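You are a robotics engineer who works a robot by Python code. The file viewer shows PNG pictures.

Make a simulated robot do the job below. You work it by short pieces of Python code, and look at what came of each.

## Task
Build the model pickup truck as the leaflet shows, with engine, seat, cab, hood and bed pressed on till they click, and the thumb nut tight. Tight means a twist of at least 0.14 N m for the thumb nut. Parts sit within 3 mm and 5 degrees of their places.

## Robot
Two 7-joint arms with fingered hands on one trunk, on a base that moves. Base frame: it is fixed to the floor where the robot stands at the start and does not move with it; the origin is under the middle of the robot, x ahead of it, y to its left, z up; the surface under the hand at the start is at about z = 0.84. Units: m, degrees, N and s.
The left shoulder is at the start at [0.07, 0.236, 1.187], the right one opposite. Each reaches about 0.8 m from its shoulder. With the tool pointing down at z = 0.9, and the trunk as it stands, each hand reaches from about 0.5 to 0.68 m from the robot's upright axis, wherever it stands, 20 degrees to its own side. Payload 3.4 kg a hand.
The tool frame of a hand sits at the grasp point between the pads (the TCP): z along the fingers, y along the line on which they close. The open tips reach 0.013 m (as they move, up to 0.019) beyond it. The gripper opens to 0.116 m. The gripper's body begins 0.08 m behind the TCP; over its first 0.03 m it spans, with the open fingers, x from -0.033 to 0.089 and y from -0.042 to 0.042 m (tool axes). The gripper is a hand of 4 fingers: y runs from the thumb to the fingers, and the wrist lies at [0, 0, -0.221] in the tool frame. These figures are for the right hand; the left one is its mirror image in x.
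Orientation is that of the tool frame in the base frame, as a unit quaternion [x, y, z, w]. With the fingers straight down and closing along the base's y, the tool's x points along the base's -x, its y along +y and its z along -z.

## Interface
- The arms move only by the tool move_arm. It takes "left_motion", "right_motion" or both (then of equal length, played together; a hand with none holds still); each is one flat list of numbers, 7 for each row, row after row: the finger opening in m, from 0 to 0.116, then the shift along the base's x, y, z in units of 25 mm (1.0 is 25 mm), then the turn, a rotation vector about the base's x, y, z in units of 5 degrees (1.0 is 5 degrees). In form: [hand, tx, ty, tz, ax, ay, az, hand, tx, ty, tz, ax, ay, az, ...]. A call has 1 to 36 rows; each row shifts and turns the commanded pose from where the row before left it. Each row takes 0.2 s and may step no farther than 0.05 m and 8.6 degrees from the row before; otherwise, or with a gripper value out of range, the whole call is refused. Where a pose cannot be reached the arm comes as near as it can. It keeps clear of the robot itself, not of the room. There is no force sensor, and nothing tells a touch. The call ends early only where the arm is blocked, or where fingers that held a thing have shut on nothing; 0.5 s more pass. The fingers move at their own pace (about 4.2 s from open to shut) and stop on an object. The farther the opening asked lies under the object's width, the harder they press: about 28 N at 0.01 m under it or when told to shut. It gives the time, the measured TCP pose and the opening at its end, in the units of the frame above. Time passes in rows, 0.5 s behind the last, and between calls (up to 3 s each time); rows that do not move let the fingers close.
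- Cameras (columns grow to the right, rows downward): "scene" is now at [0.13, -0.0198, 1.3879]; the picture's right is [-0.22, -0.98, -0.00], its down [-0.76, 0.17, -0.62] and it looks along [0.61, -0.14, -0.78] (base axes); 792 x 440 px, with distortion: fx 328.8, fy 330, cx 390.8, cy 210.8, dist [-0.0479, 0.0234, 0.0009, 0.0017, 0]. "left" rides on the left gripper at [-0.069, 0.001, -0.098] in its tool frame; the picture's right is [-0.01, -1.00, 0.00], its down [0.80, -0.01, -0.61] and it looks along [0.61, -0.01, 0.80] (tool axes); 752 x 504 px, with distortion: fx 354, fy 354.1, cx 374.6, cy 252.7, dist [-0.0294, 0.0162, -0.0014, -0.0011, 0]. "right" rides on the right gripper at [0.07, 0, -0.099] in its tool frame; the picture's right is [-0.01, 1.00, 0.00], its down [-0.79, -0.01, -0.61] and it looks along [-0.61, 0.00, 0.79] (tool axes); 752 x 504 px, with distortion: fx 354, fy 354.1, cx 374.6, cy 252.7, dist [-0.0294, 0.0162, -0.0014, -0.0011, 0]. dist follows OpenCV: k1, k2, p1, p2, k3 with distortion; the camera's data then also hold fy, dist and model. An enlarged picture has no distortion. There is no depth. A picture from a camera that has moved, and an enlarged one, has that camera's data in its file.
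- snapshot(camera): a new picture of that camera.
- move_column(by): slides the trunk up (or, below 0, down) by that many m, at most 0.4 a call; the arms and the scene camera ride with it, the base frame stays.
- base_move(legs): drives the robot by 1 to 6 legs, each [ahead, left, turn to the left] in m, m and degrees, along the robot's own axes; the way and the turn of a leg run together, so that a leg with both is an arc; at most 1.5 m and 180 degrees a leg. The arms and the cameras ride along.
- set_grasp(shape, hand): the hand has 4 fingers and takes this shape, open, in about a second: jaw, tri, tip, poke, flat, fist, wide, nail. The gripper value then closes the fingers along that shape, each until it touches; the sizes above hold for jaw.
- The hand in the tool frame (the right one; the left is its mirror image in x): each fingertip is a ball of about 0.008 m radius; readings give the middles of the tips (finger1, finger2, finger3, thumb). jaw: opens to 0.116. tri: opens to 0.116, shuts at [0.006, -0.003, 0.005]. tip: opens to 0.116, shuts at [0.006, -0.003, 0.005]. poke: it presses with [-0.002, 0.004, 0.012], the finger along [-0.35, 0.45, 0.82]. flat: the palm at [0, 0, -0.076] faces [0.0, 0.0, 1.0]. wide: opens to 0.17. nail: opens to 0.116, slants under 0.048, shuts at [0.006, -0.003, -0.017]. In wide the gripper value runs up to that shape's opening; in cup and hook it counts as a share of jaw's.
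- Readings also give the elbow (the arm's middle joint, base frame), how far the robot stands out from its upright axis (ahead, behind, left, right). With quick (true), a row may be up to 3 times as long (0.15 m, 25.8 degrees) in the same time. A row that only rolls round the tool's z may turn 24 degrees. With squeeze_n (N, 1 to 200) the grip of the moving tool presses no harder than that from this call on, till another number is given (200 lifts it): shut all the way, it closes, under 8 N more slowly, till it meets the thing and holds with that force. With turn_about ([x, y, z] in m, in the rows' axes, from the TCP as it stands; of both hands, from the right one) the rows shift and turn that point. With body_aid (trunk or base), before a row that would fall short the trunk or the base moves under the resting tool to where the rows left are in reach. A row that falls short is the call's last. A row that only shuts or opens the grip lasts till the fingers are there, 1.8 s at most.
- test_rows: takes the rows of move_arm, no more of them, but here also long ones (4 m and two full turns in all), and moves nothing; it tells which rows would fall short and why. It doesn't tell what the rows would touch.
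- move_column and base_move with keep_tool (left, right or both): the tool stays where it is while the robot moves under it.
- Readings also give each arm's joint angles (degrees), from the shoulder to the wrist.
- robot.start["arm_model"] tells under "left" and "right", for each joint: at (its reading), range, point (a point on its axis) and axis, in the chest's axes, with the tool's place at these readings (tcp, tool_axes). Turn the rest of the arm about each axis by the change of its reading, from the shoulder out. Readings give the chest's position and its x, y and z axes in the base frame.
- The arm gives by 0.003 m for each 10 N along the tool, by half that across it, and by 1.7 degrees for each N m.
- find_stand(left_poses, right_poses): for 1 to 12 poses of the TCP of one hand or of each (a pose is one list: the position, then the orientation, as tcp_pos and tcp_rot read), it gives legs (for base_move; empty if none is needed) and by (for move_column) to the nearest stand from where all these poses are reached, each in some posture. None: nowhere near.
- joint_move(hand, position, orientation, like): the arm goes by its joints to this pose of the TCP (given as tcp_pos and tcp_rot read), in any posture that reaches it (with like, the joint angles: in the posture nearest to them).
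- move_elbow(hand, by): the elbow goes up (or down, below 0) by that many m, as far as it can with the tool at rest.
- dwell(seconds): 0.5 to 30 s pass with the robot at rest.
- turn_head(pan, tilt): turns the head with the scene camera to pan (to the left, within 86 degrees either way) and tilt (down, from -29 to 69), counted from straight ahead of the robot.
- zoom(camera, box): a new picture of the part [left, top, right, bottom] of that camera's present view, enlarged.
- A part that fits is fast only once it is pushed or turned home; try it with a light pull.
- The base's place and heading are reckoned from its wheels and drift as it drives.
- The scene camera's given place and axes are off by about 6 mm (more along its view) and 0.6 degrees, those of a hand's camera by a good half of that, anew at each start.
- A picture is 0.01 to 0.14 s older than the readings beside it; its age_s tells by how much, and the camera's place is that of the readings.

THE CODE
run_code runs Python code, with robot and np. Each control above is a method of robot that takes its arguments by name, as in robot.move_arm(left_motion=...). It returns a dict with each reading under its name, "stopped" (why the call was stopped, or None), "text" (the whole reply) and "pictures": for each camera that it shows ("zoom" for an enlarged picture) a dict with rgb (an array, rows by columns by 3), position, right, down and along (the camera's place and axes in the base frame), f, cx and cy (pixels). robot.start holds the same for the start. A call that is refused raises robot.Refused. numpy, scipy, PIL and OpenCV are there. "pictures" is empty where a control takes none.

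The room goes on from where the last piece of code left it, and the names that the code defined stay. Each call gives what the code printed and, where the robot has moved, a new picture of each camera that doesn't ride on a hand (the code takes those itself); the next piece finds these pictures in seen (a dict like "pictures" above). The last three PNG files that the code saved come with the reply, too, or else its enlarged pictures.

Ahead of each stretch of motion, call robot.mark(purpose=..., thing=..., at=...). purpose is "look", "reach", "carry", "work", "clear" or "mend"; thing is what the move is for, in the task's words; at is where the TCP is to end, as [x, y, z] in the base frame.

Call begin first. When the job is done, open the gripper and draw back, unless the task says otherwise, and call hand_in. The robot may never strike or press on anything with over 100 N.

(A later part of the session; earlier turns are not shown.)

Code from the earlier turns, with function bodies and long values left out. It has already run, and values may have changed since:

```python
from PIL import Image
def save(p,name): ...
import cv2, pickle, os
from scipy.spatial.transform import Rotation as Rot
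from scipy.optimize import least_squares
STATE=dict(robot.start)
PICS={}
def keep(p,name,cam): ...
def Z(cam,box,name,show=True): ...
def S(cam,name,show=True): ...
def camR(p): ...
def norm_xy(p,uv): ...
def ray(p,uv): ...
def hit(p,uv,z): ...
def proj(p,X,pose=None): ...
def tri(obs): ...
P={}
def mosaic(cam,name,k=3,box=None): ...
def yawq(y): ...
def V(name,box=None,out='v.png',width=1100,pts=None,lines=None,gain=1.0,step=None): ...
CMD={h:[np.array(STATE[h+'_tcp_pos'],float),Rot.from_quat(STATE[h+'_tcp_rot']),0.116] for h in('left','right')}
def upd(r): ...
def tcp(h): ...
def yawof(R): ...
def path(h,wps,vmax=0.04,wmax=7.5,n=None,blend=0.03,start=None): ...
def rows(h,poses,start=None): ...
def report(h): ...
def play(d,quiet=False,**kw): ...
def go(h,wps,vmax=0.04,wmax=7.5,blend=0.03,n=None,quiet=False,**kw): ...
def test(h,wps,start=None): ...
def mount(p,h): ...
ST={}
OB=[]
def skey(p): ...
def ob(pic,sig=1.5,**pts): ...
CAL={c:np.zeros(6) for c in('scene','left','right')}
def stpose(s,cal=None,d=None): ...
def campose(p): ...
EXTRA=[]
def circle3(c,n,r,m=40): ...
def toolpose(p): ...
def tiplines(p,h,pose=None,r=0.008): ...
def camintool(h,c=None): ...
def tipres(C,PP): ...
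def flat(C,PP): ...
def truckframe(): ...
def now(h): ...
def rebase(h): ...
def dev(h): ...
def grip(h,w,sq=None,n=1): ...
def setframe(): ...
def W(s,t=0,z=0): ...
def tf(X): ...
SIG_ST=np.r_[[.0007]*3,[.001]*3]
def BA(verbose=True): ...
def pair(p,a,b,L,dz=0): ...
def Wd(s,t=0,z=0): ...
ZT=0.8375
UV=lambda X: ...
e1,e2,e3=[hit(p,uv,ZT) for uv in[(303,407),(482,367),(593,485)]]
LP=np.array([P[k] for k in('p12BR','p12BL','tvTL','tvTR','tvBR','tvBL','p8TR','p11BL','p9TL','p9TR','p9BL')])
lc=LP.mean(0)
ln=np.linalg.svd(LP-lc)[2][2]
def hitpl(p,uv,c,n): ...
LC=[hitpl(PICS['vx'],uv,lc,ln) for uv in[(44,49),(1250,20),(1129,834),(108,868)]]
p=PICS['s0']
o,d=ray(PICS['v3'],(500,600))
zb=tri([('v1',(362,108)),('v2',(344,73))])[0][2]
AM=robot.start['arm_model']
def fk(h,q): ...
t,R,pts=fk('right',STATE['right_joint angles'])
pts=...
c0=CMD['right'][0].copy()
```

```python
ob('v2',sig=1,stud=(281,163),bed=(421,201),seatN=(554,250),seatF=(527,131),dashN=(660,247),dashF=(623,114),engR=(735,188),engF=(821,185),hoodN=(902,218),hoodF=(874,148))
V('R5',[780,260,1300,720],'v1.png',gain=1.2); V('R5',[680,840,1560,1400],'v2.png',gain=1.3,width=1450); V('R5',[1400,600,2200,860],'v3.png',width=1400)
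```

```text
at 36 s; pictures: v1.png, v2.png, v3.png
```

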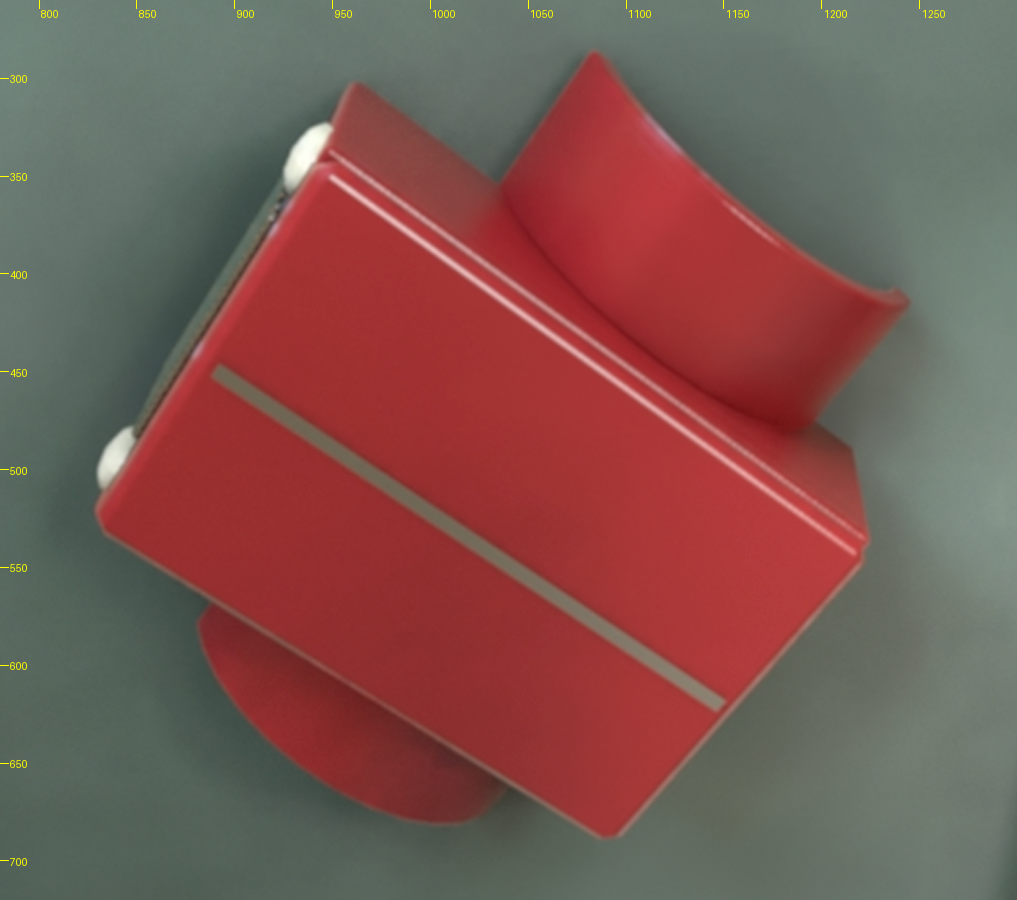

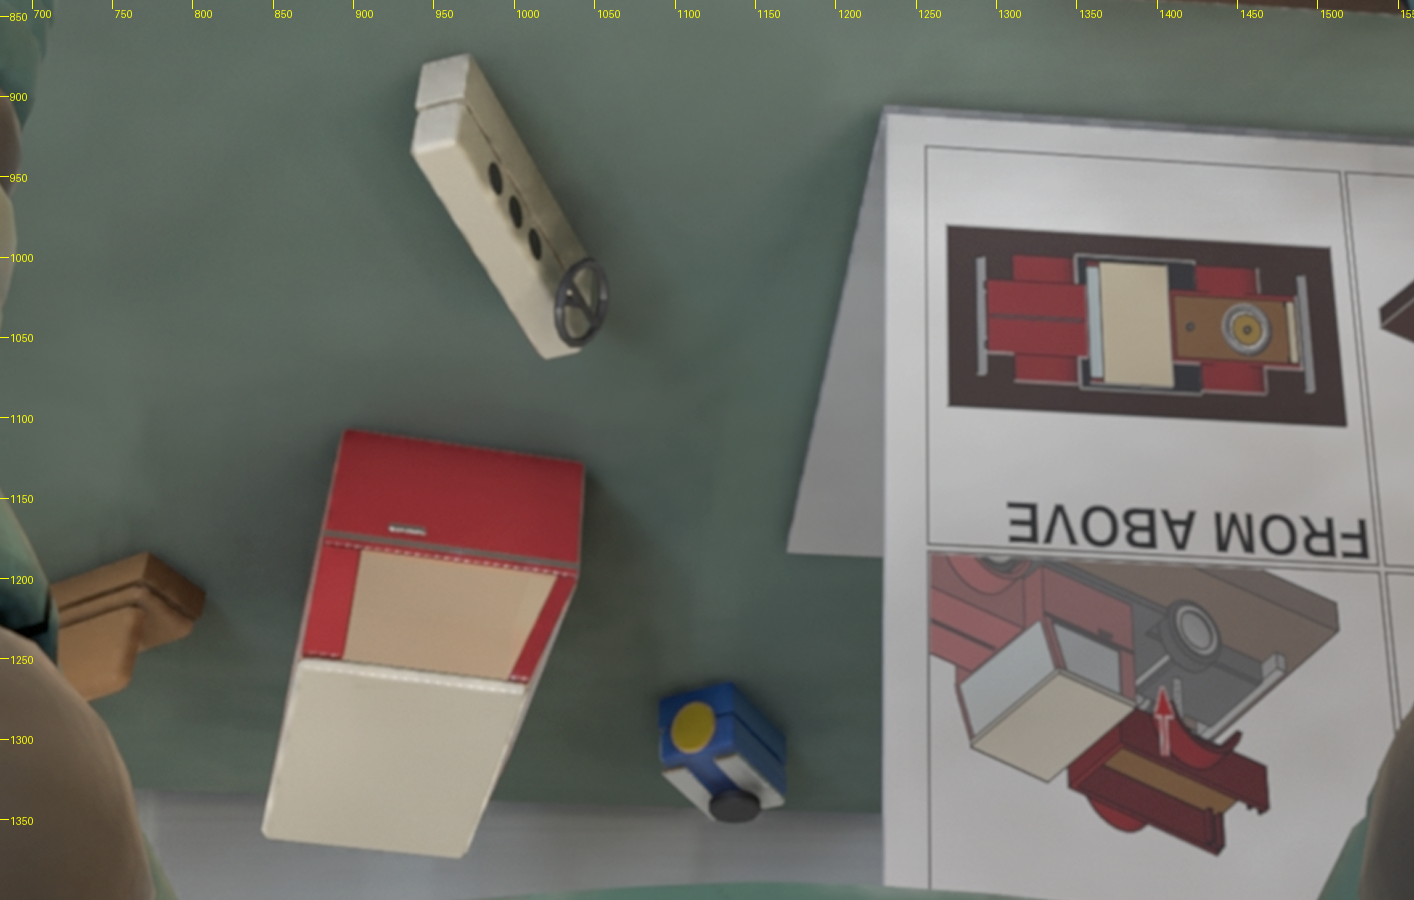

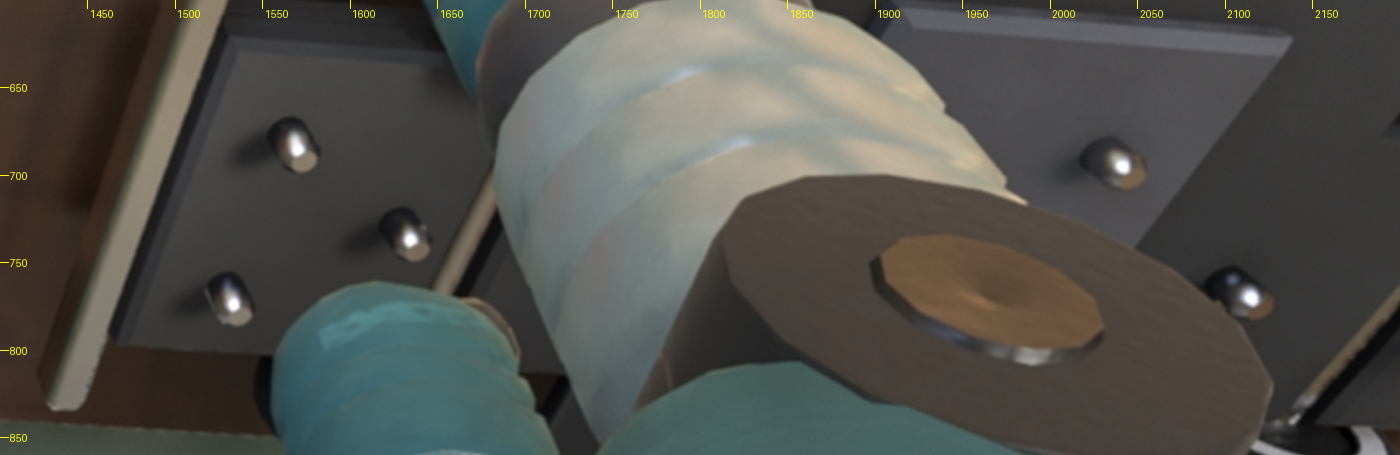

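```python
mosaic('scene','S5y',6,[530,90,700,295]); V('S5y',[40,50,520,680],'w1.png',gain=1.4); V('S5y',[280,800,720,1200],'w2.png',gain=1.2); V('R0',[650,350,1050,710],'w3.png')
```

```text
at 36 s; pictures: w1.png, w2.png, w3.png
```

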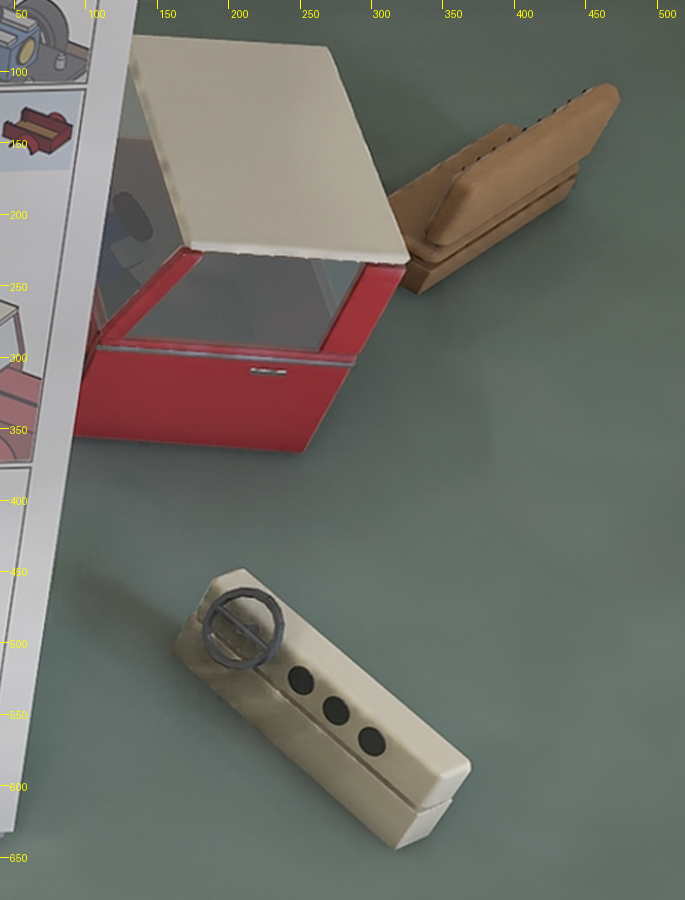

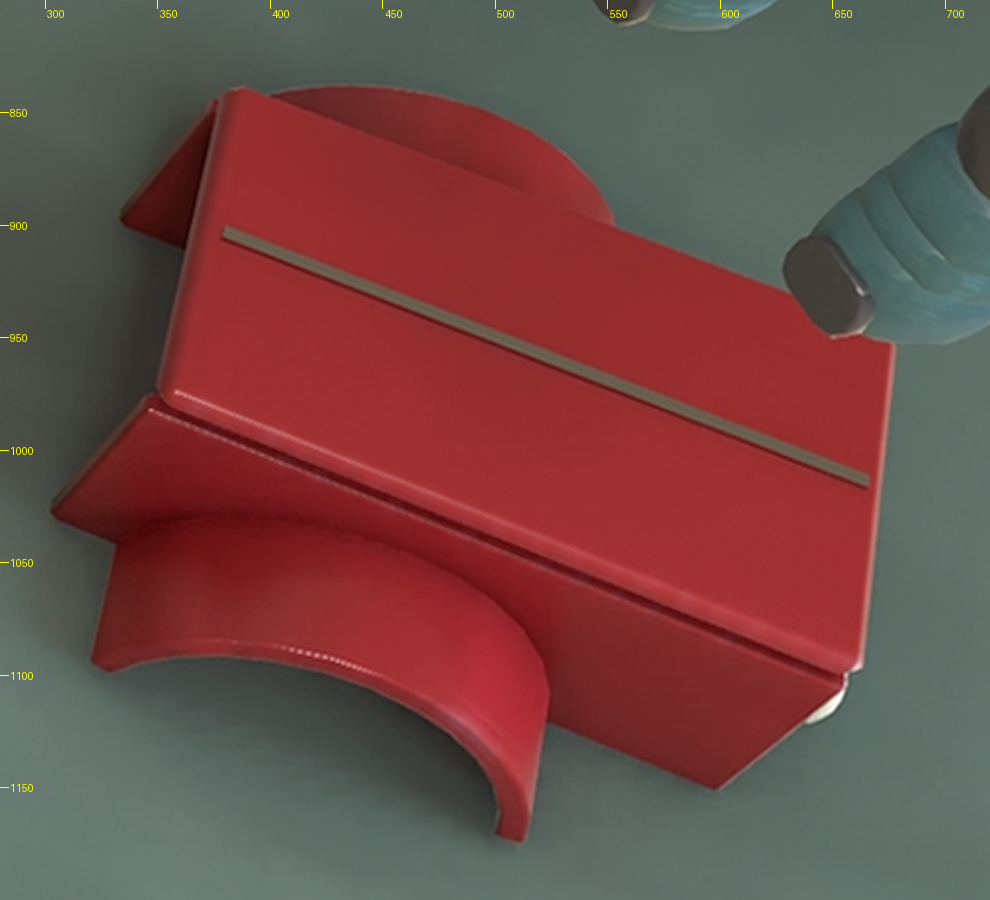

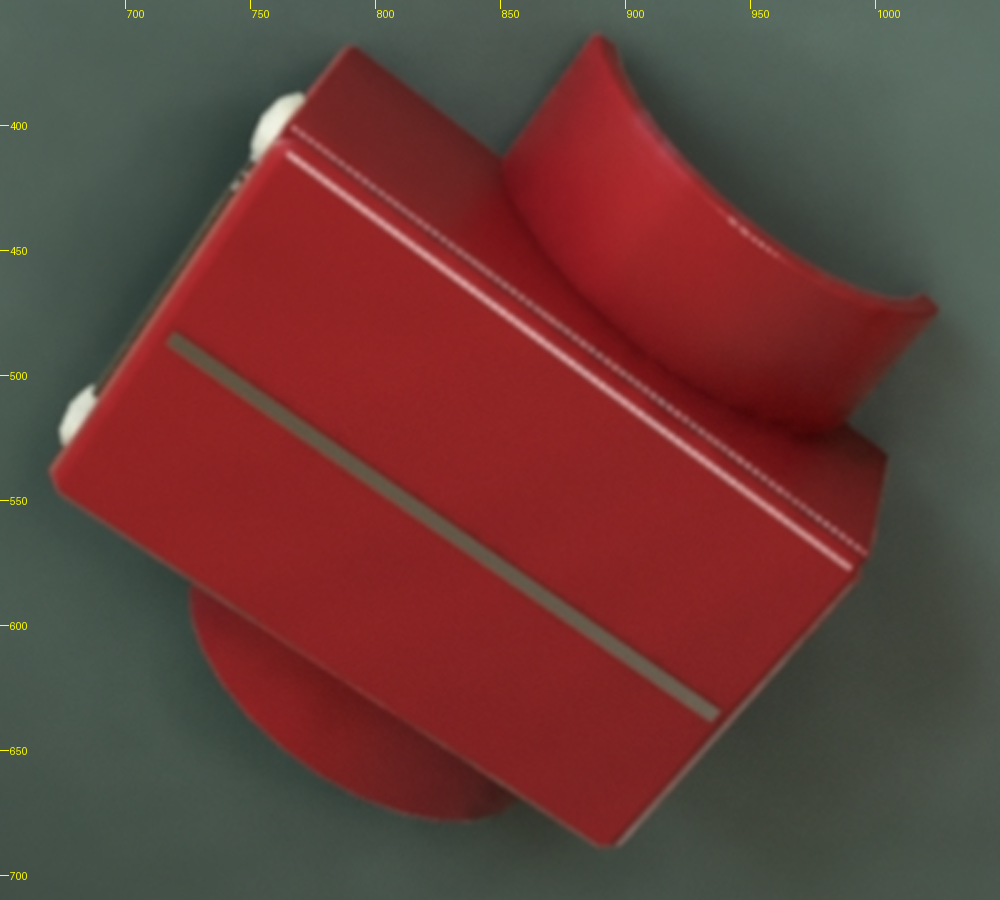

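```python
ob('v1',hsF=(214,371),hsR=(723,706),hFRb=(354,82),hRRb=(852,446))
ob('w2',hsF=(869,481),hsR=(223,232),hFRb=(717,791),hRRb=(52,515))
ob('w3',hsF=(169,338),hsR=(717,717),hFRb=(351,45),hRRb=(889,455))
ob('v2',d1=(495,178),d2=(515,212),d3=(534,244),cabRLb=(344,430),p12BR=(926,146),p12BL=(1340,171),tvBR=(946,224),tvTR=(948,405),tvTL=(1348,427),tvBL=(1331,247),seatRLb=(149,552),cabH=(407,530),ePul=(692,726),eCap=(735,807))
ob('w1',d1=(372,741),d2=(336,710),d3=(301,680),cabRLb=(303,452),seatRLb=(418,295),cabH=(268,371),eCap=(133,215))
ob('v3',hoodN=(303,162),hoodF=(238,317),engF=(418,252),seatN=(1130,177),bed=(1258,308))
BA(); setframe()
for k in('hsF','hsR','hFRb','hRRb','seatRLb','cabRLb','cabH','eCap'): print(k,P[k],UV(P[k]))
EPOCH=[0]
def keep(p,name,cam):
    p=dict(p); p['cam']=cam; p['epoch']=EPOCH[0]
    p['state']={k:v for k,v in STATE.items() if k not in('pictures','text','arm_model')}
    PICS[name]=p; return p
robot.mark(purpose='reach',thing='engine',at=[0.83,-0.492,0.86])
r=upd(robot.base_move(legs=[[0.043,-0.399,25]])); EPOCH[0]=1
print(r['text'])
```

```text
chi2 143.57564415938717 n 273
scene [-2.94 -5.12  4.5 ] [-0.078 -0.599 -0.05 ] +- [1.29 1.2  0.78] [0.11 0.11 0.07]
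left [-0.88 -3.42 -8.82] [-0.085  0.027  0.011] +- [0.33 0.39 0.33] [0.07 0.09 0.08]
right [-0.48 -1.7   0.15] [ 0.023 -0.132  0.164] +- [0.29 0.38 0.32] [0.07 0.08 0.07]
scene [ 0.13   -0.0198  1.3879] [ 0.14 -0.18 -0.13] [ 0.004 -0.003 -0.002]
left [ 0.4756 -0.0689  1.2236] [ 0.63 -0.44  0.78] [-0.051 -0.019 -0.018]
right [ 0.206  -0.3859  1.1809] [-0.12 -0.35 -0.04] [ 0.032  0.024 -0.1  ]
left [0.4365 0.1784 1.0831] [-0.29 -0.66  0.82] [-0.017  0.034  0.041]
scene [ 0.1299 -0.0187  1.3884] [0.17 0.15 0.32] [ 0.017  0.009 -0.014]
left [0.4439 0.1815 0.9643] [ 0.13 -0.02  0.08] [-0.006  0.002 -0.011]
left [ 0.4653 -0.0795  1.0152] [-1.06  0.02 -0.08] [-0.003  0.005 -0.015]
left [ 0.465  -0.0779  0.9862] [ 0.1  -0.38  0.29] [-0.015  0.004 -0.018]
right [ 0.4066 -0.0344  1.0856] [0.48 0.75 0.03] [ 0.03  -0.019 -0.018]
left [0.2564 0.4327 1.1281] [-0.73 -0.22 -0.28] [-0.014  0.023  0.006]
right [ 0.4098 -0.0361  0.9643] [ 0.88  0.63 -0.71] [ 0.001 -0.012 -0.005]
right [ 0.4137 -0.3736  1.0164] [ 0.54 -0.14  0.02] [-0.023 -0.013  0.044]
right [ 0.4153 -0.375   0.9863] [-0.26  0.92 -0.11] [0.014 0.007 0.006]
scene [ 0.1288 -0.0178  1.3881] [-0.19  0.06 -0.15] [-0.015 -0.006  0.021]
right [ 0.2402 -0.446   1.1282] [-0.4  -0.14 -0.84] [-0.024 -0.003  0.047]
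{'o': array([ 0.456 , -0.1331,  0.887 ]), 'yaw': np.float64(-99.87420060899771)}
hsF [ 0.332  -0.5105  0.874 ] [ 0.414 -0.446  0.874]
hsR [ 0.3852 -0.4504  0.8746] [ 0.457 -0.378  0.875]
hFRb [ 0.3082 -0.4926  0.8387] [ 0.388 -0.433  0.839]
hRRb [ 0.3646 -0.4291  0.8391] [ 0.433 -0.36   0.839]
seatRLb [ 0.707  -0.6578  0.8386] [ 0.809 -0.527  0.839]
cabRLb [ 0.6505 -0.585   0.8385] [ 0.741 -0.465  0.839]
cabH [ 0.6561 -0.564   0.8673] [ 0.743 -0.443  0.867]
eCap [ 0.6321 -0.4737  0.9533] [ 0.704 -0.359  0.953]
time_s: 38.8
left_tcp_pos: [0.2328, 0.0905, 1.0305]
left_tcp_rot: [0.976, -0.219, -0.002, 0.001]
left_gripper_width: 0.1154
left_shape: jaw
left_fingertips: [[-0.019, 0.0657, 0.005], [0.019, 0.0663, 0.0045], [0.019, -0.0659, 0.0048], [-0.0191, -0.0665, 0.0051]]
left_joint angles: [101.5, 103.8, -86.1, 134.4, -81.2, 102.8, 71.1]
left_elbow: [-0.061, 0.0945, 1.1825]
right_tcp_pos: [0.5955, -0.6537, 1.0298]
right_tcp_rot: [-0.184, 0.983, 0.002, 0.001]
right_gripper_width: 0.1084
right_shape: jaw
right_fingertips: [[0.0193, 0.0618, 0.0044], [-0.0189, 0.062, 0.0038], [-0.0189, -0.0618, 0.0053], [0.0196, -0.0622, 0.0054]]
right_joint angles: [97.4, 107.2, -83.6, 122.9, -84.3, 102.1, 110.2]
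right_elbow: [0.3582, -0.8318, 1.1826]
trunk travel left (down, up): [-0.694, 0.246]
robot x, y, heading: [0.1225, -0.3777, 24.9]
stands out: [0.375, 0.263, 0.574, 0.562]
chest position: [0.1241, -0.378, 1.1863]
chest axes: [[0.9046, 0.4263, -0.0007], [-0.4263, 0.9046, -0.0017], [-0.0001, 0.0018, 1.0]]
head pan, tilt: [-12.8, 51.4]
at 39 s; pictures: scene
```

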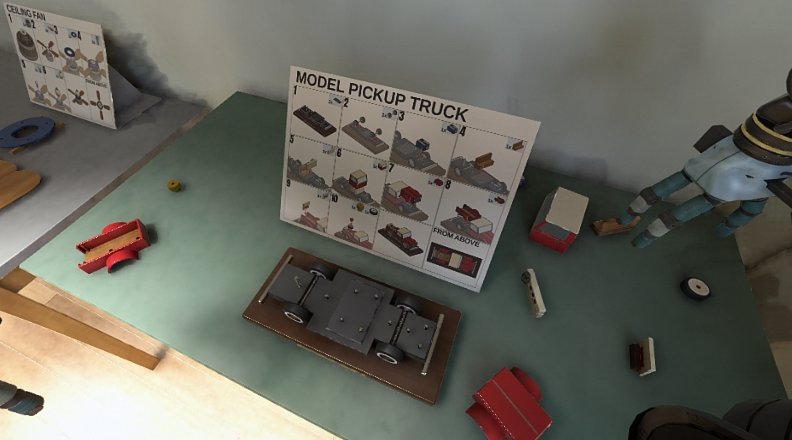

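```python
OB[:]=[o for o in OB if not(o[0]=='eCap' and o[1][0]=='scene')]
mosaic('scene','S6',3); mosaic('scene','S6z',6,[235,240,470,410]); mosaic('right','R6',4); mosaic('scene','LEAF2',6,[272,58,548,300])
V('S6z',None,'v1.png',width=1400); V('R6',None,'v2.png',width=1400); V('LEAF2',None,'v3.png',width=1400)
```

```text
at 39 s; pictures: v1.png, v2.png, v3.png
```

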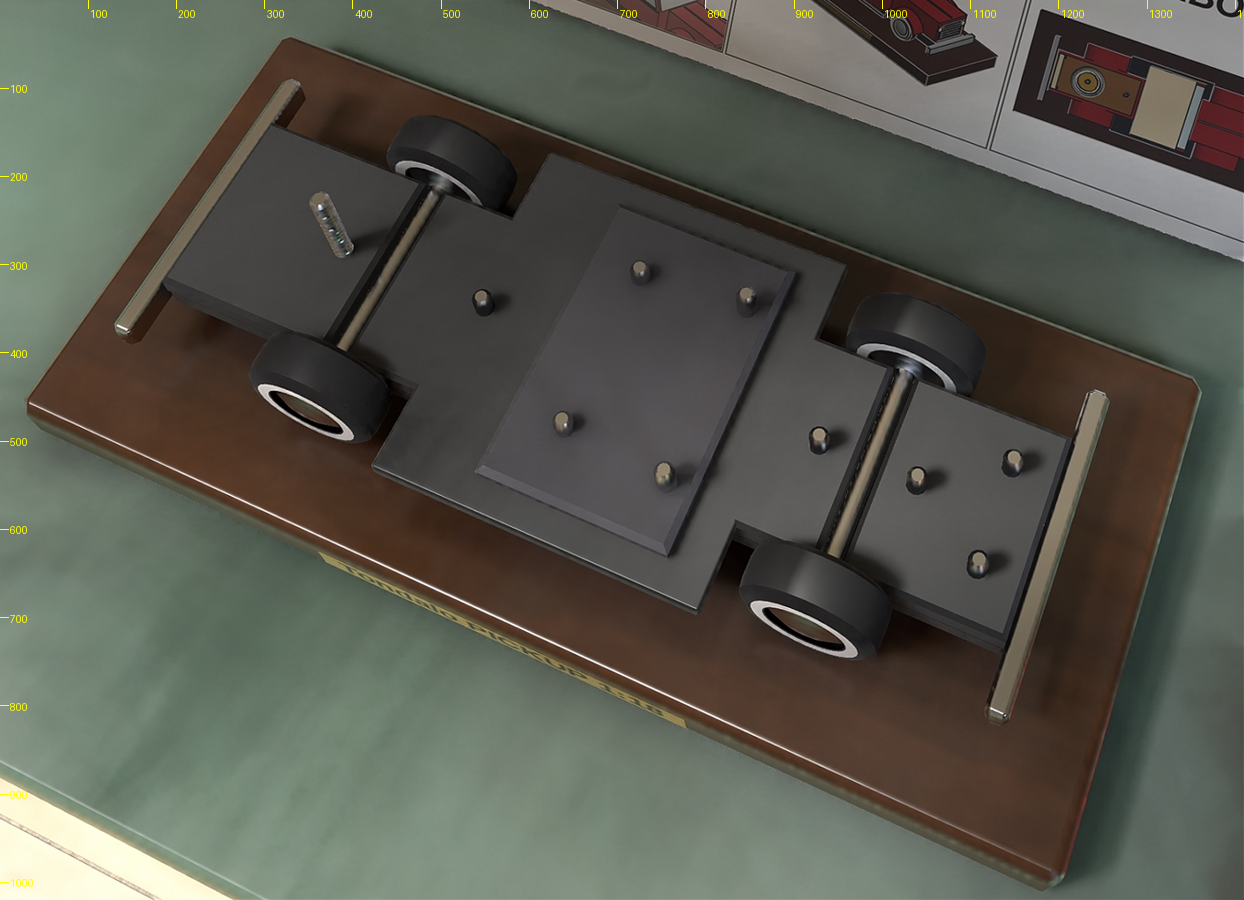

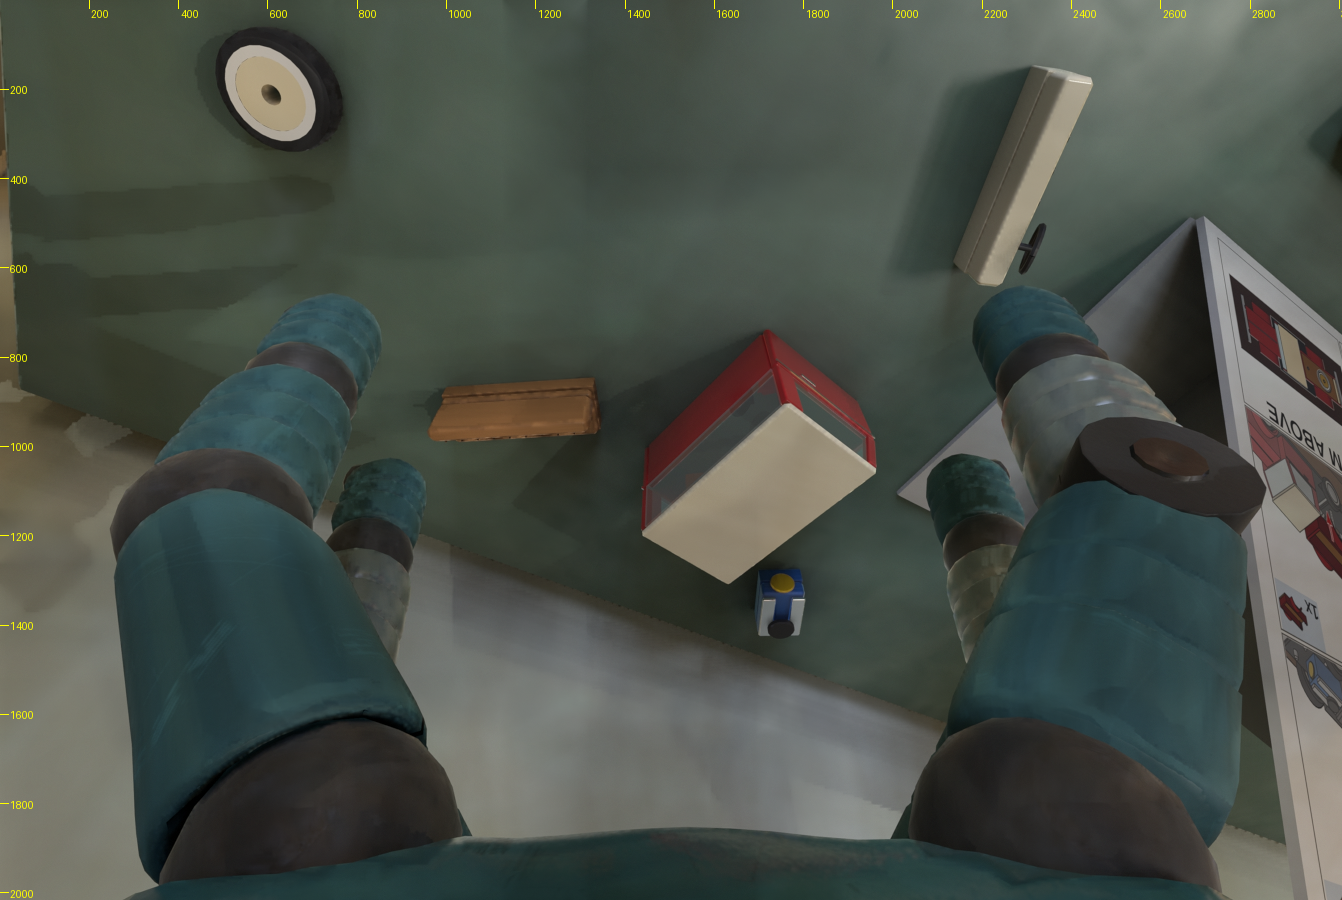

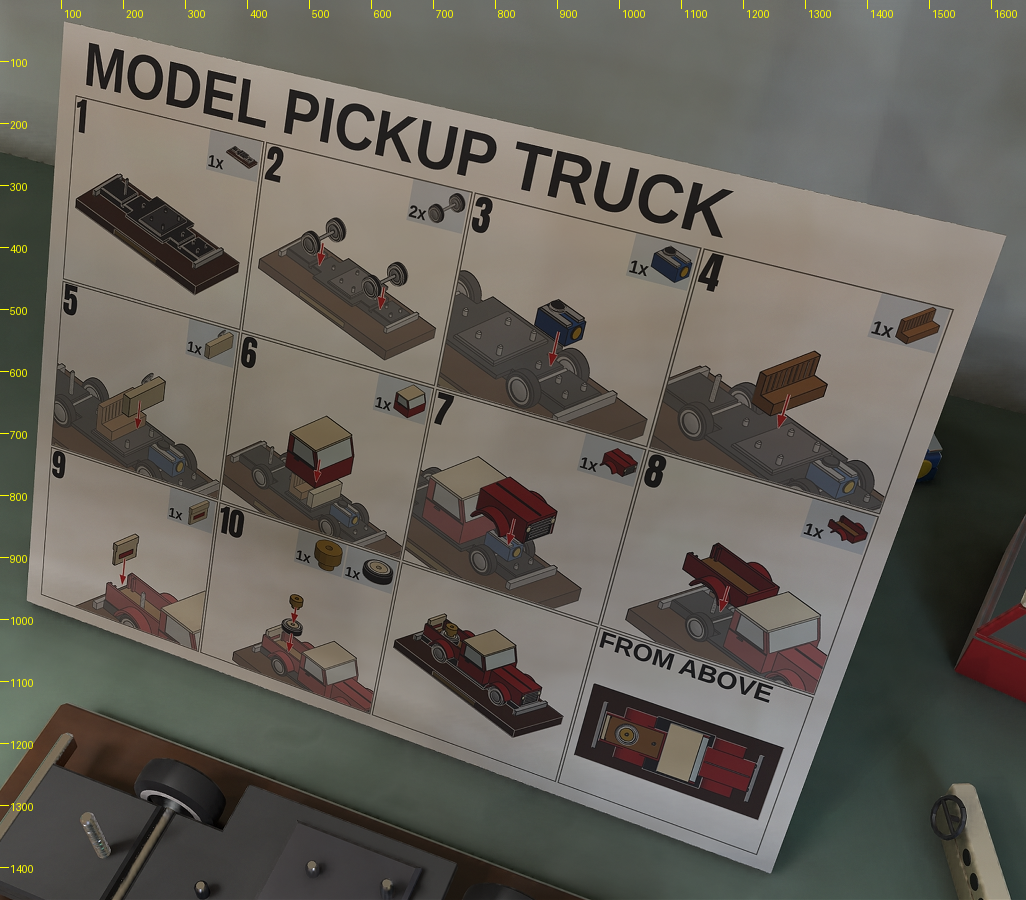

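```python
ob('v1',sig=1,stud=(318,200),bed=(481,296),seatN=(561,418),seatF=(639,266),dashN=(663,469),dashF=(746,292),engR=(819,434),engF=(917,474),hoodN=(978,558),hoodF=(1014,457),plNR=(485,466),plNF=(665,541),p12BL=(989,149),tvBL=(1013,110),tvTL=(1041,9))
ob('v3',sig=1,p12BR=(757,853),tvBR=(759,820),tvTR=(784,748),p8TR=(878,515),p9BL=(41,594),p9TL=(51,450),p11BL=(371,714))
EP={0:np.zeros(3),1:np.zeros(3)}
EC=np.array([0.45,-0.3,0])
def stpose(s,cal=None,d=None,ep=None):
    c=CAL[s['cam']] if cal is None else cal; d=s['d'] if d is None else d; e=EP[s['epoch']] if ep is None else ep
    E=Rot.from_rotvec([0,0,e[2]]).as_matrix()
    o=s['o']+s['R']@c[:3]+d[:3]; R=Rot.from_rotvec(d[3:]).as_matrix()@s['R']@Rot.from_rotvec(c[3:]).as_matrix()
    return EC+E@(o-EC)+[e[0],e[1],0],E@R
def toolpose(p):
    if isinstance(p,str): p=PICS[p]
    o,R=campose(p); t,M=camintool(p['cam']); Q=R@M.T; return o-Q@t,Q
def BA(verbose=True):
    from scipy.sparse import lil_matrix
    cnt={}
    for o in OB: cnt[o[0]]=cnt.get(o[0],0)+1
    names=[n for n in cnt if cnt[n]>1]; obs=[o for o in OB if o[0] in names]; keys=list({o[1]:1 for o in obs})
    for n in names:
        A=np.zeros((3,3));b=np.zeros(3)
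        for o in obs:
            if o[0]==n:
                c,R=stpose(ST[o[1]]); d=R@[o[2],o[3],1]; d/=np.linalg.norm(d); M=np.eye(3)-np.outer(d,d); A+=M;b+=M@c
        P[n]=np.linalg.solve(A+1e-9*np.eye(3),b)
    eps=[e for e in EP if e!=EPOCH[0]]; ne=3*len(eps); nk=6*len(keys)
    cams=list(CAL); x0=np.concatenate([CAL[c] for c in cams]+[EP[e] for e in eps]+[ST[k]['d'] for k in keys]+[P[n] for n in names])
    by={k:[o for o in obs if o[1]==k] for k in keys}
    idx={k:np.array([names.index(o[0]) for o in by[k]]) for k in keys}; xy={k:np.array([o[2:5] for o in by[k]]) for k in keys}
    def un(x):
        E=dict(zip(eps,x[18:18+ne].reshape(-1,3))); E[EPOCH[0]]=np.zeros(3)
        return dict(zip(cams,x[:18].reshape(3,6))),E,dict(zip(keys,x[18+ne:18+ne+nk].reshape(-1,6))),x[18+ne+nk:].reshape(-1,3)
    cache={}
    def f(x):
        C,E,D,X=un(x); r=[]
        for k in keys:
            s=ST[k]; kk=(k,C[s['cam']].tobytes(),D[k].tobytes(),E[s['epoch']].tobytes())
            if kk not in cache: cache[kk]=stpose(s,C[s['cam']],D[k],E[s['epoch']])
            o,R=cache[kk]; c=(X[idx[k]]-o)@R
            r.append(((c[:,:2]/c[:,2:]-xy[k][:,:2])/xy[k][:,2:]).ravel())
        for k in keys: r.append(D[k]/SIG_ST)
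        for c in cams: r.append(C[c]/(np.r_[.005,.005,.008,[.009]*3]*(1 if c=='scene' else .6)))
        for e in eps: r.append(E[e]/0.03)
        PP=dict(zip(names,X))
        for e in EXTRA: r.append(np.atleast_1d(e(C,PP)))
        return np.concatenate(r)
    s=least_squares(f,x0,x_scale=1e-3,max_nfev=12); C,E,D,X=un(s.x)
    for c in cams: CAL[c]=C[c].copy()
    for e in eps: EP[e]=E[e].copy()
    for k in keys: ST[k]['d']=D[k].copy()
    for n,x in zip(names,X): P[n]=x.copy()
    print('chi2',2*s.cost,'n',len(s.fun)-len(x0),{e:np.round(EP[e]*[1e3,1e3,57.3],2) for e in EP})
    for i,c in enumerate(cams): print(c,np.round(CAL[c][:3]*1e3,2),np.round(np.degrees(CAL[c][3:]),3))
    i=0
    for j,k in enumerate(keys):
        if verbose and j>=len(keys)-4: print(k[0],np.array(k[1:4]),np.round(D[k][:3]*1e3,2),np.round(np.degrees(D[k][3:]),3))
        for o in by[k]:
            e=s.fun[i:i+2]; i+=2
            if np.abs(e).max()>2.5: print('  big',o[0],k[0],np.array(k[1:4]),e)
    return names
V('R6',[1400,700,2000,1460],'v1.png',gain=1.5); V('R6',[2650,450,3008,1200],'v2.png',gain=1.4); mosaic('scene','S6y',6,[505,165,725,440]); V('S6y',[0,0,900,950],'v3.png',gain=1.4)
```

```text
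at 39 s; pictures: v1.png, v2.png, v3.png
```

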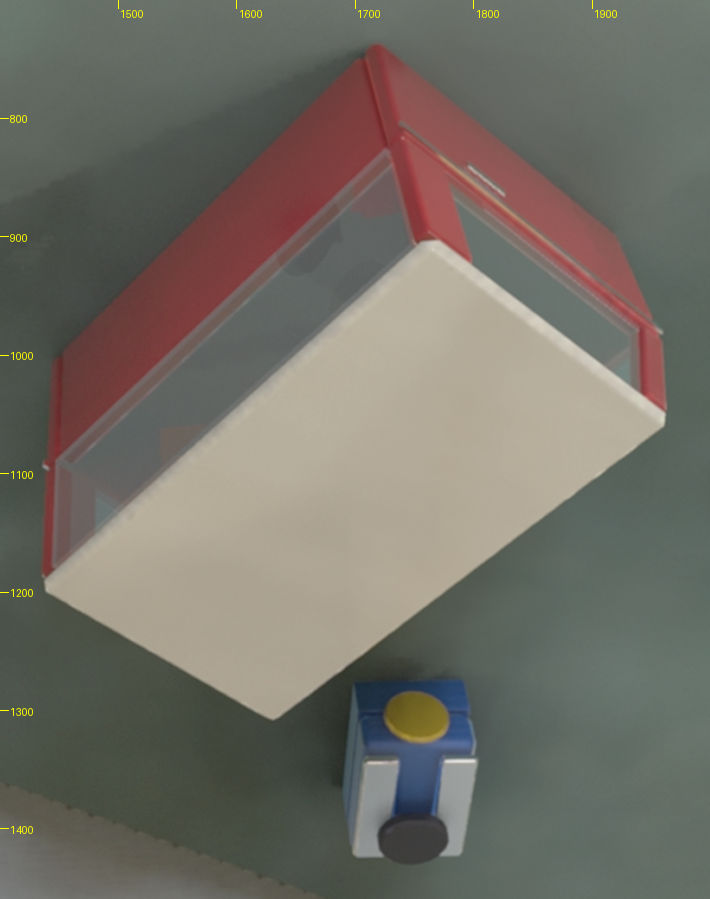

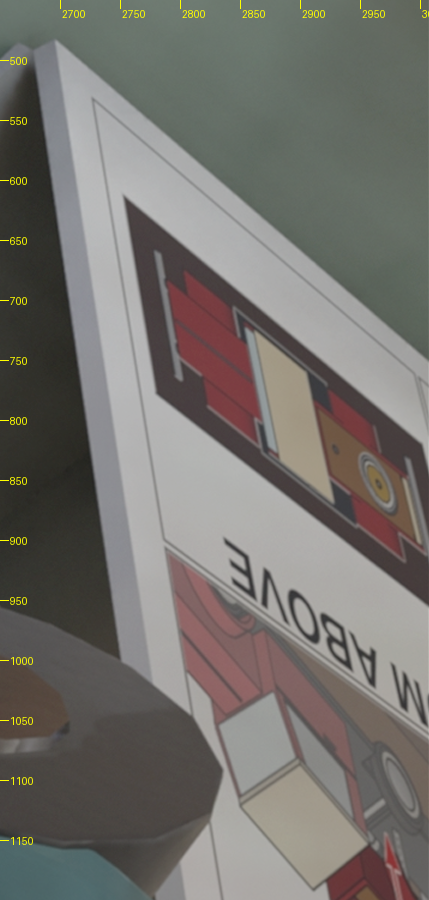

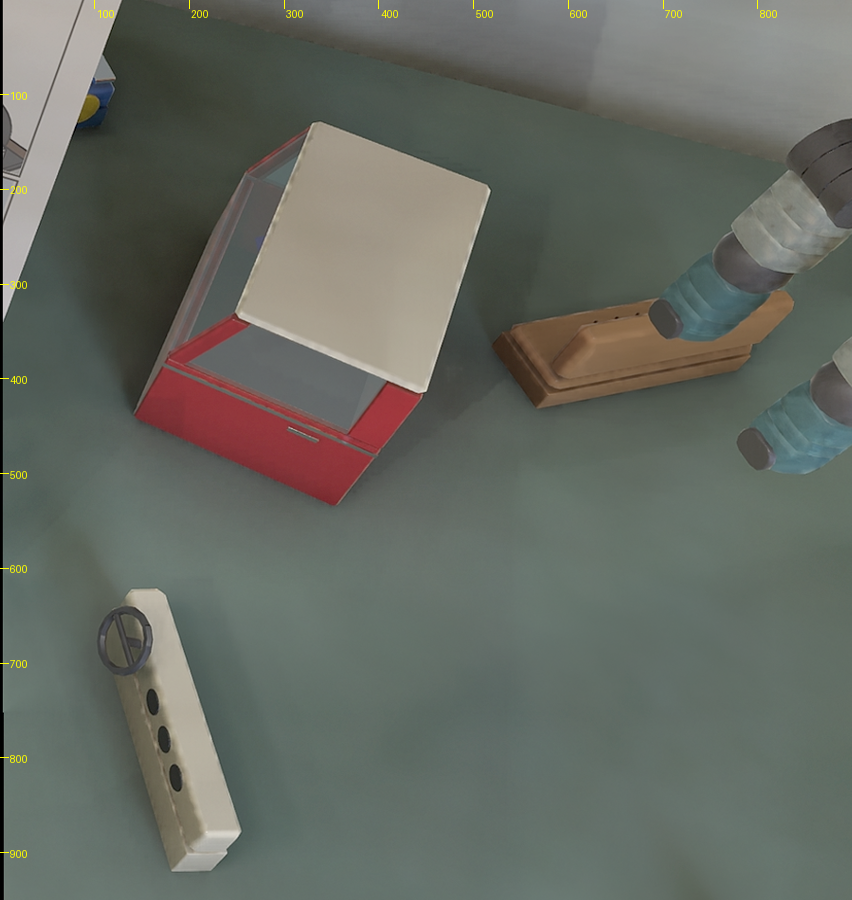

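```python
ob('v1',cabRLb=(375,43),cabH=(486,180),ePul=(416,717),eCap=(413,841))
ob('v2',p12BR=(92,98),tvBR=(123,194),tvTR=(156,394))
ob('v3',d1=(175,778),d2=(163,739),d3=(152,702),cabRLb=(335,507),cabH=(303,434),seatRLb=(539,409))
BA(); setframe()
for k in('ePul','eCap'): print(k,P[k],UV(P[k]))
p=PICS['v1']; ZT=0.8385
print(hit(p,(354,682),ZT),hit(p,(464,680),ZT))
LP=np.array([P[k] for k in('p12BR','p12BL','tvTL','tvTR','tvBR','tvBL','p8TR','p11BL','p9TL','p9TR','p9BL')]); lc=LP.mean(0); ln=np.linalg.svd(LP-lc)[2][2]
lx=P['p12BR']-P['p9BL']; lx-=ln*(lx@ln); lx/=np.linalg.norm(lx); ly=np.cross(ln,lx); ly*=np.sign(ly[2])
def ortho(p,o,ex,ey,w,h,res):
    """picture of the plane through o: columns along ex, rows along ey"""
    if isinstance(p,str): p=PICS[p]
    j,i=np.meshgrid(np.arange(int(w/res)),np.arange(int(h/res)))
    X=np.array(o)+j[...,None]*res*np.array(ex)+i[...,None]*res*np.array(ey)
    uv=proj(p,X.reshape(-1,3)).reshape(j.shape+(2,)).astype(np.float32)
    return cv2.remap(p['rgb'],uv[...,0],uv[...,1],cv2.INTER_CUBIC)
def panel(n,src='LEAF2',out='v1.png',gain=1.6):
    r,c=divmod(n-1,4); im=ortho(src,P['p9BL']+lx*(c*0.1005)+ly*((3-r)*0.0865),lx,-ly,0.1,0.087,0.0001)
    im=(255*np.clip(im/200.,0,1)**(1/gain)).astype(np.uint8); Image.fromarray(im).save(out); return im
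PAN={}
PAN[3]=panel(3,out='v1.png'); PAN[4]=panel(4,out='v2.png'); PAN[12]=panel(12,out='v3.png')
```

```text
chi2 179.77700341536655 n 340 {0: array([-3.09,  0.04,  0.27]), 1: array([0., 0., 0.])}
scene [-4.49 -5.38  4.49] [-0.095 -0.484 -0.056]
left [-0.94 -3.47 -8.8 ] [-0.115  0.043 -0.022]
right [-0.56 -1.74  0.17] [-0.014 -0.117  0.171]
scene [ 0.1288 -0.0178  1.3881] [ 0.14  0.05 -0.39] [-0.022  0.004  0.001]
right [ 0.2402 -0.446   1.1282] [-0.79 -0.24 -0.7 ] [-0.017 -0.034  0.047]
scene [ 0.2471 -0.3397  1.3881] [-0.38  0.07  0.17] [ 0.018 -0.01   0.009]
right [ 0.5296 -0.6799  1.1301] [ 0.38 -0.07 -0.59] [-0.017  0.018 -0.023]
{'o': array([ 0.4522, -0.1328,  0.887 ]), 'yaw': np.float64(-99.57088894808723)}
ePul [ 0.8045 -0.4981  0.852 ] [ 0.878 -0.353  0.852]
eCap [ 0.834  -0.4862  0.8652] [ 0.905 -0.336  0.865]
[ 0.8116 -0.5098  0.8385] [ 0.8012 -0.4838  0.8385]
at 39 s; pictures: v1.png, v2.png, v3.png
```

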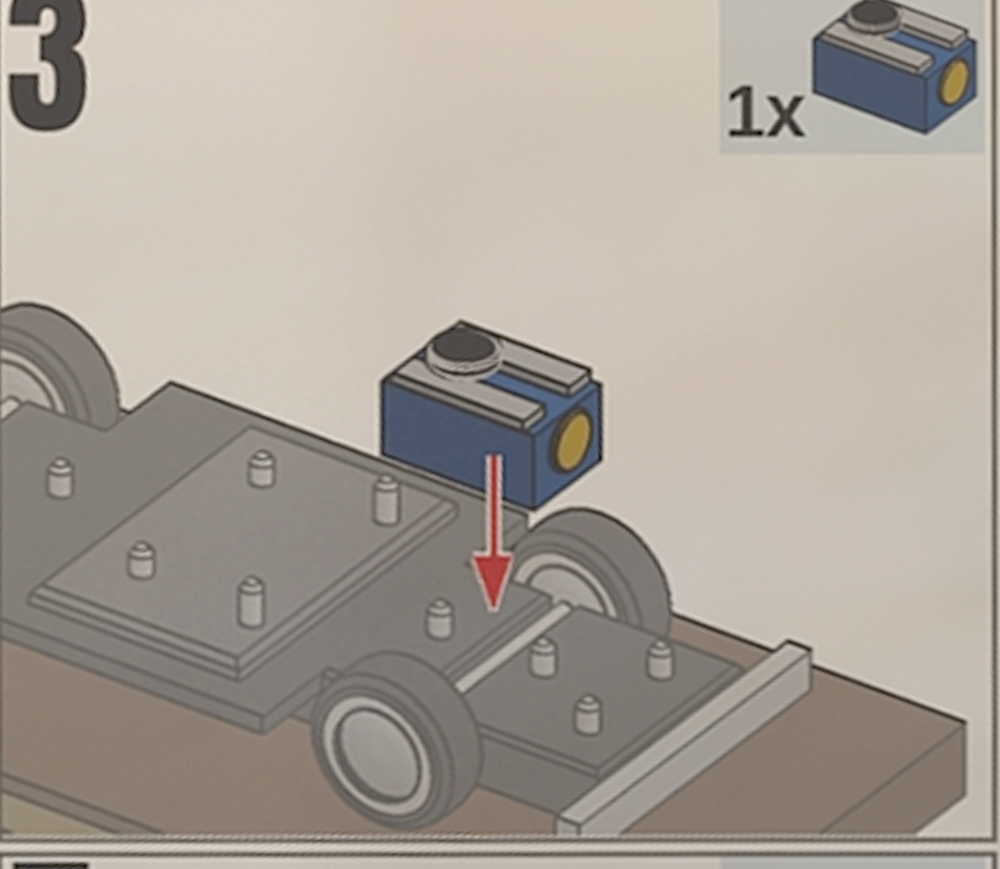

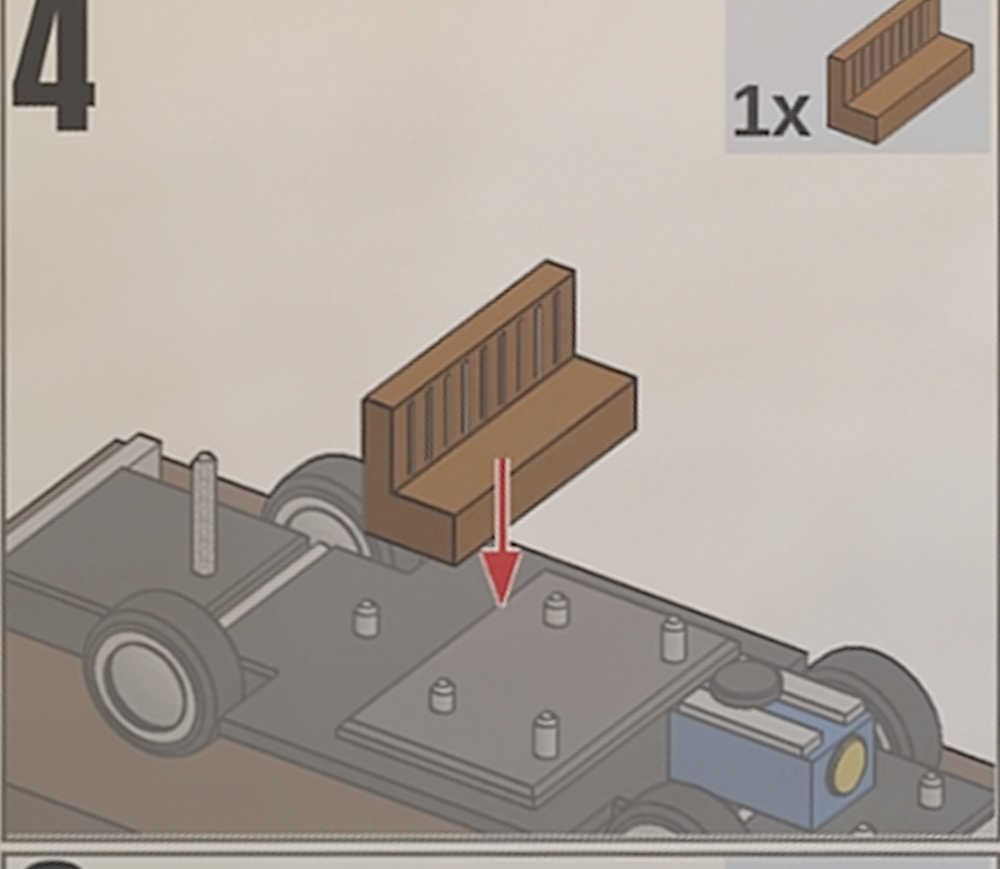

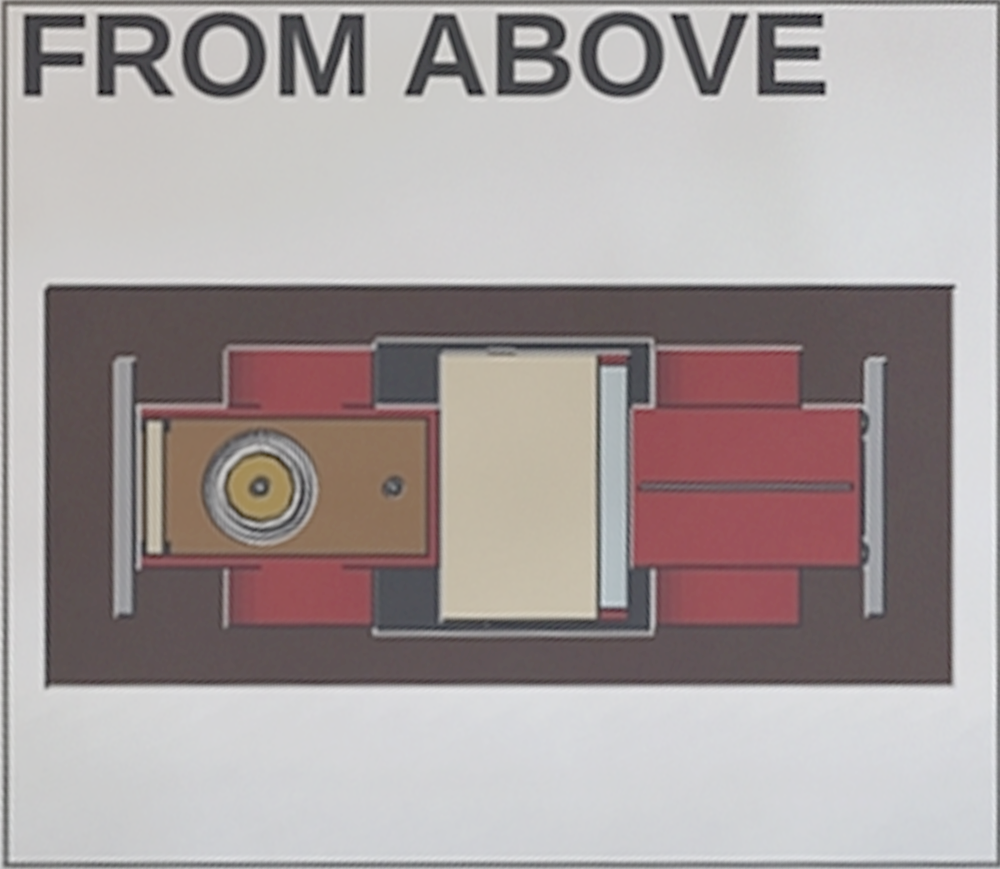

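```python
def now(h):
    p=S(h,'_'+h,False); t,Q=toolpose(p); t2,_=tcp(h); return (t+t2)/2,Rot.from_matrix(Q)
rebase('right'); rebase('left')
ec=P['ePul']*[1,1,0]+0.024*np.array([np.cos(np.radians(22)),np.sin(np.radians(22)),0])+[0,0,0.8605]; print(ec)
wp=[([0.79,-0.535,0.99],yawq(22),0.05),(ec+[0,0,0.05],)]
r=test('right',wp+[(ec,)])
if 'every row' in r['text']:
    robot.mark(purpose='reach',thing='engine',at=list(ec))
    go('right',wp,vmax=0.03,blend=0.05); dev('right'); print(STATE['right_elbow'],STATE['right_joint angles'],STATE['right_fingertips'])
    mosaic('right','R7',3); V('R7',None,'v1.png',pts=proj(PICS['R7'],[P['ePul'],P['eCap']]),gain=1.3)
```

```text
right rebase by [ 285.32 -204.22    0.4 ] [ 0.17 -0.14 25.22]
left rebase by [ -66.87 -288.39    0.4 ] [-0.07  0.16 24.91]
[ 0.8268 -0.4891  0.8605]
every row is in reach
right fingertips at the last pose, as now bent (base frame): [[0.788, -0.44, 0.855], [0.823, -0.426, 0.856], [0.869, -0.541, 0.855], [0.834, -0.555, 0.855]]
right tcp [ 0.8268 -0.491   0.9088] yaw 22.03 err mm [ 0.  -1.9 -1.7] deg [0.07 0.25 0.04] w 0.0501 stopped None t 42.0
right at [ 0.8262 -0.4912  0.9093] dev mm [-0.51 -2.09 -1.24] deg [-0.02  0.33  0.2 ]
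[0.555, -0.6264, 1.1614] [83.8, 44.4, -89.8, 51.1, -90.8, 84.1, 99.8] [[0.0196, 0.0335, 0.0046], [-0.0189, 0.0335, 0.0038], [-0.0196, -0.033, 0.005], [0.019, -0.0336, 0.0049]]
at 42 s; pictures: scene, v1.png
```

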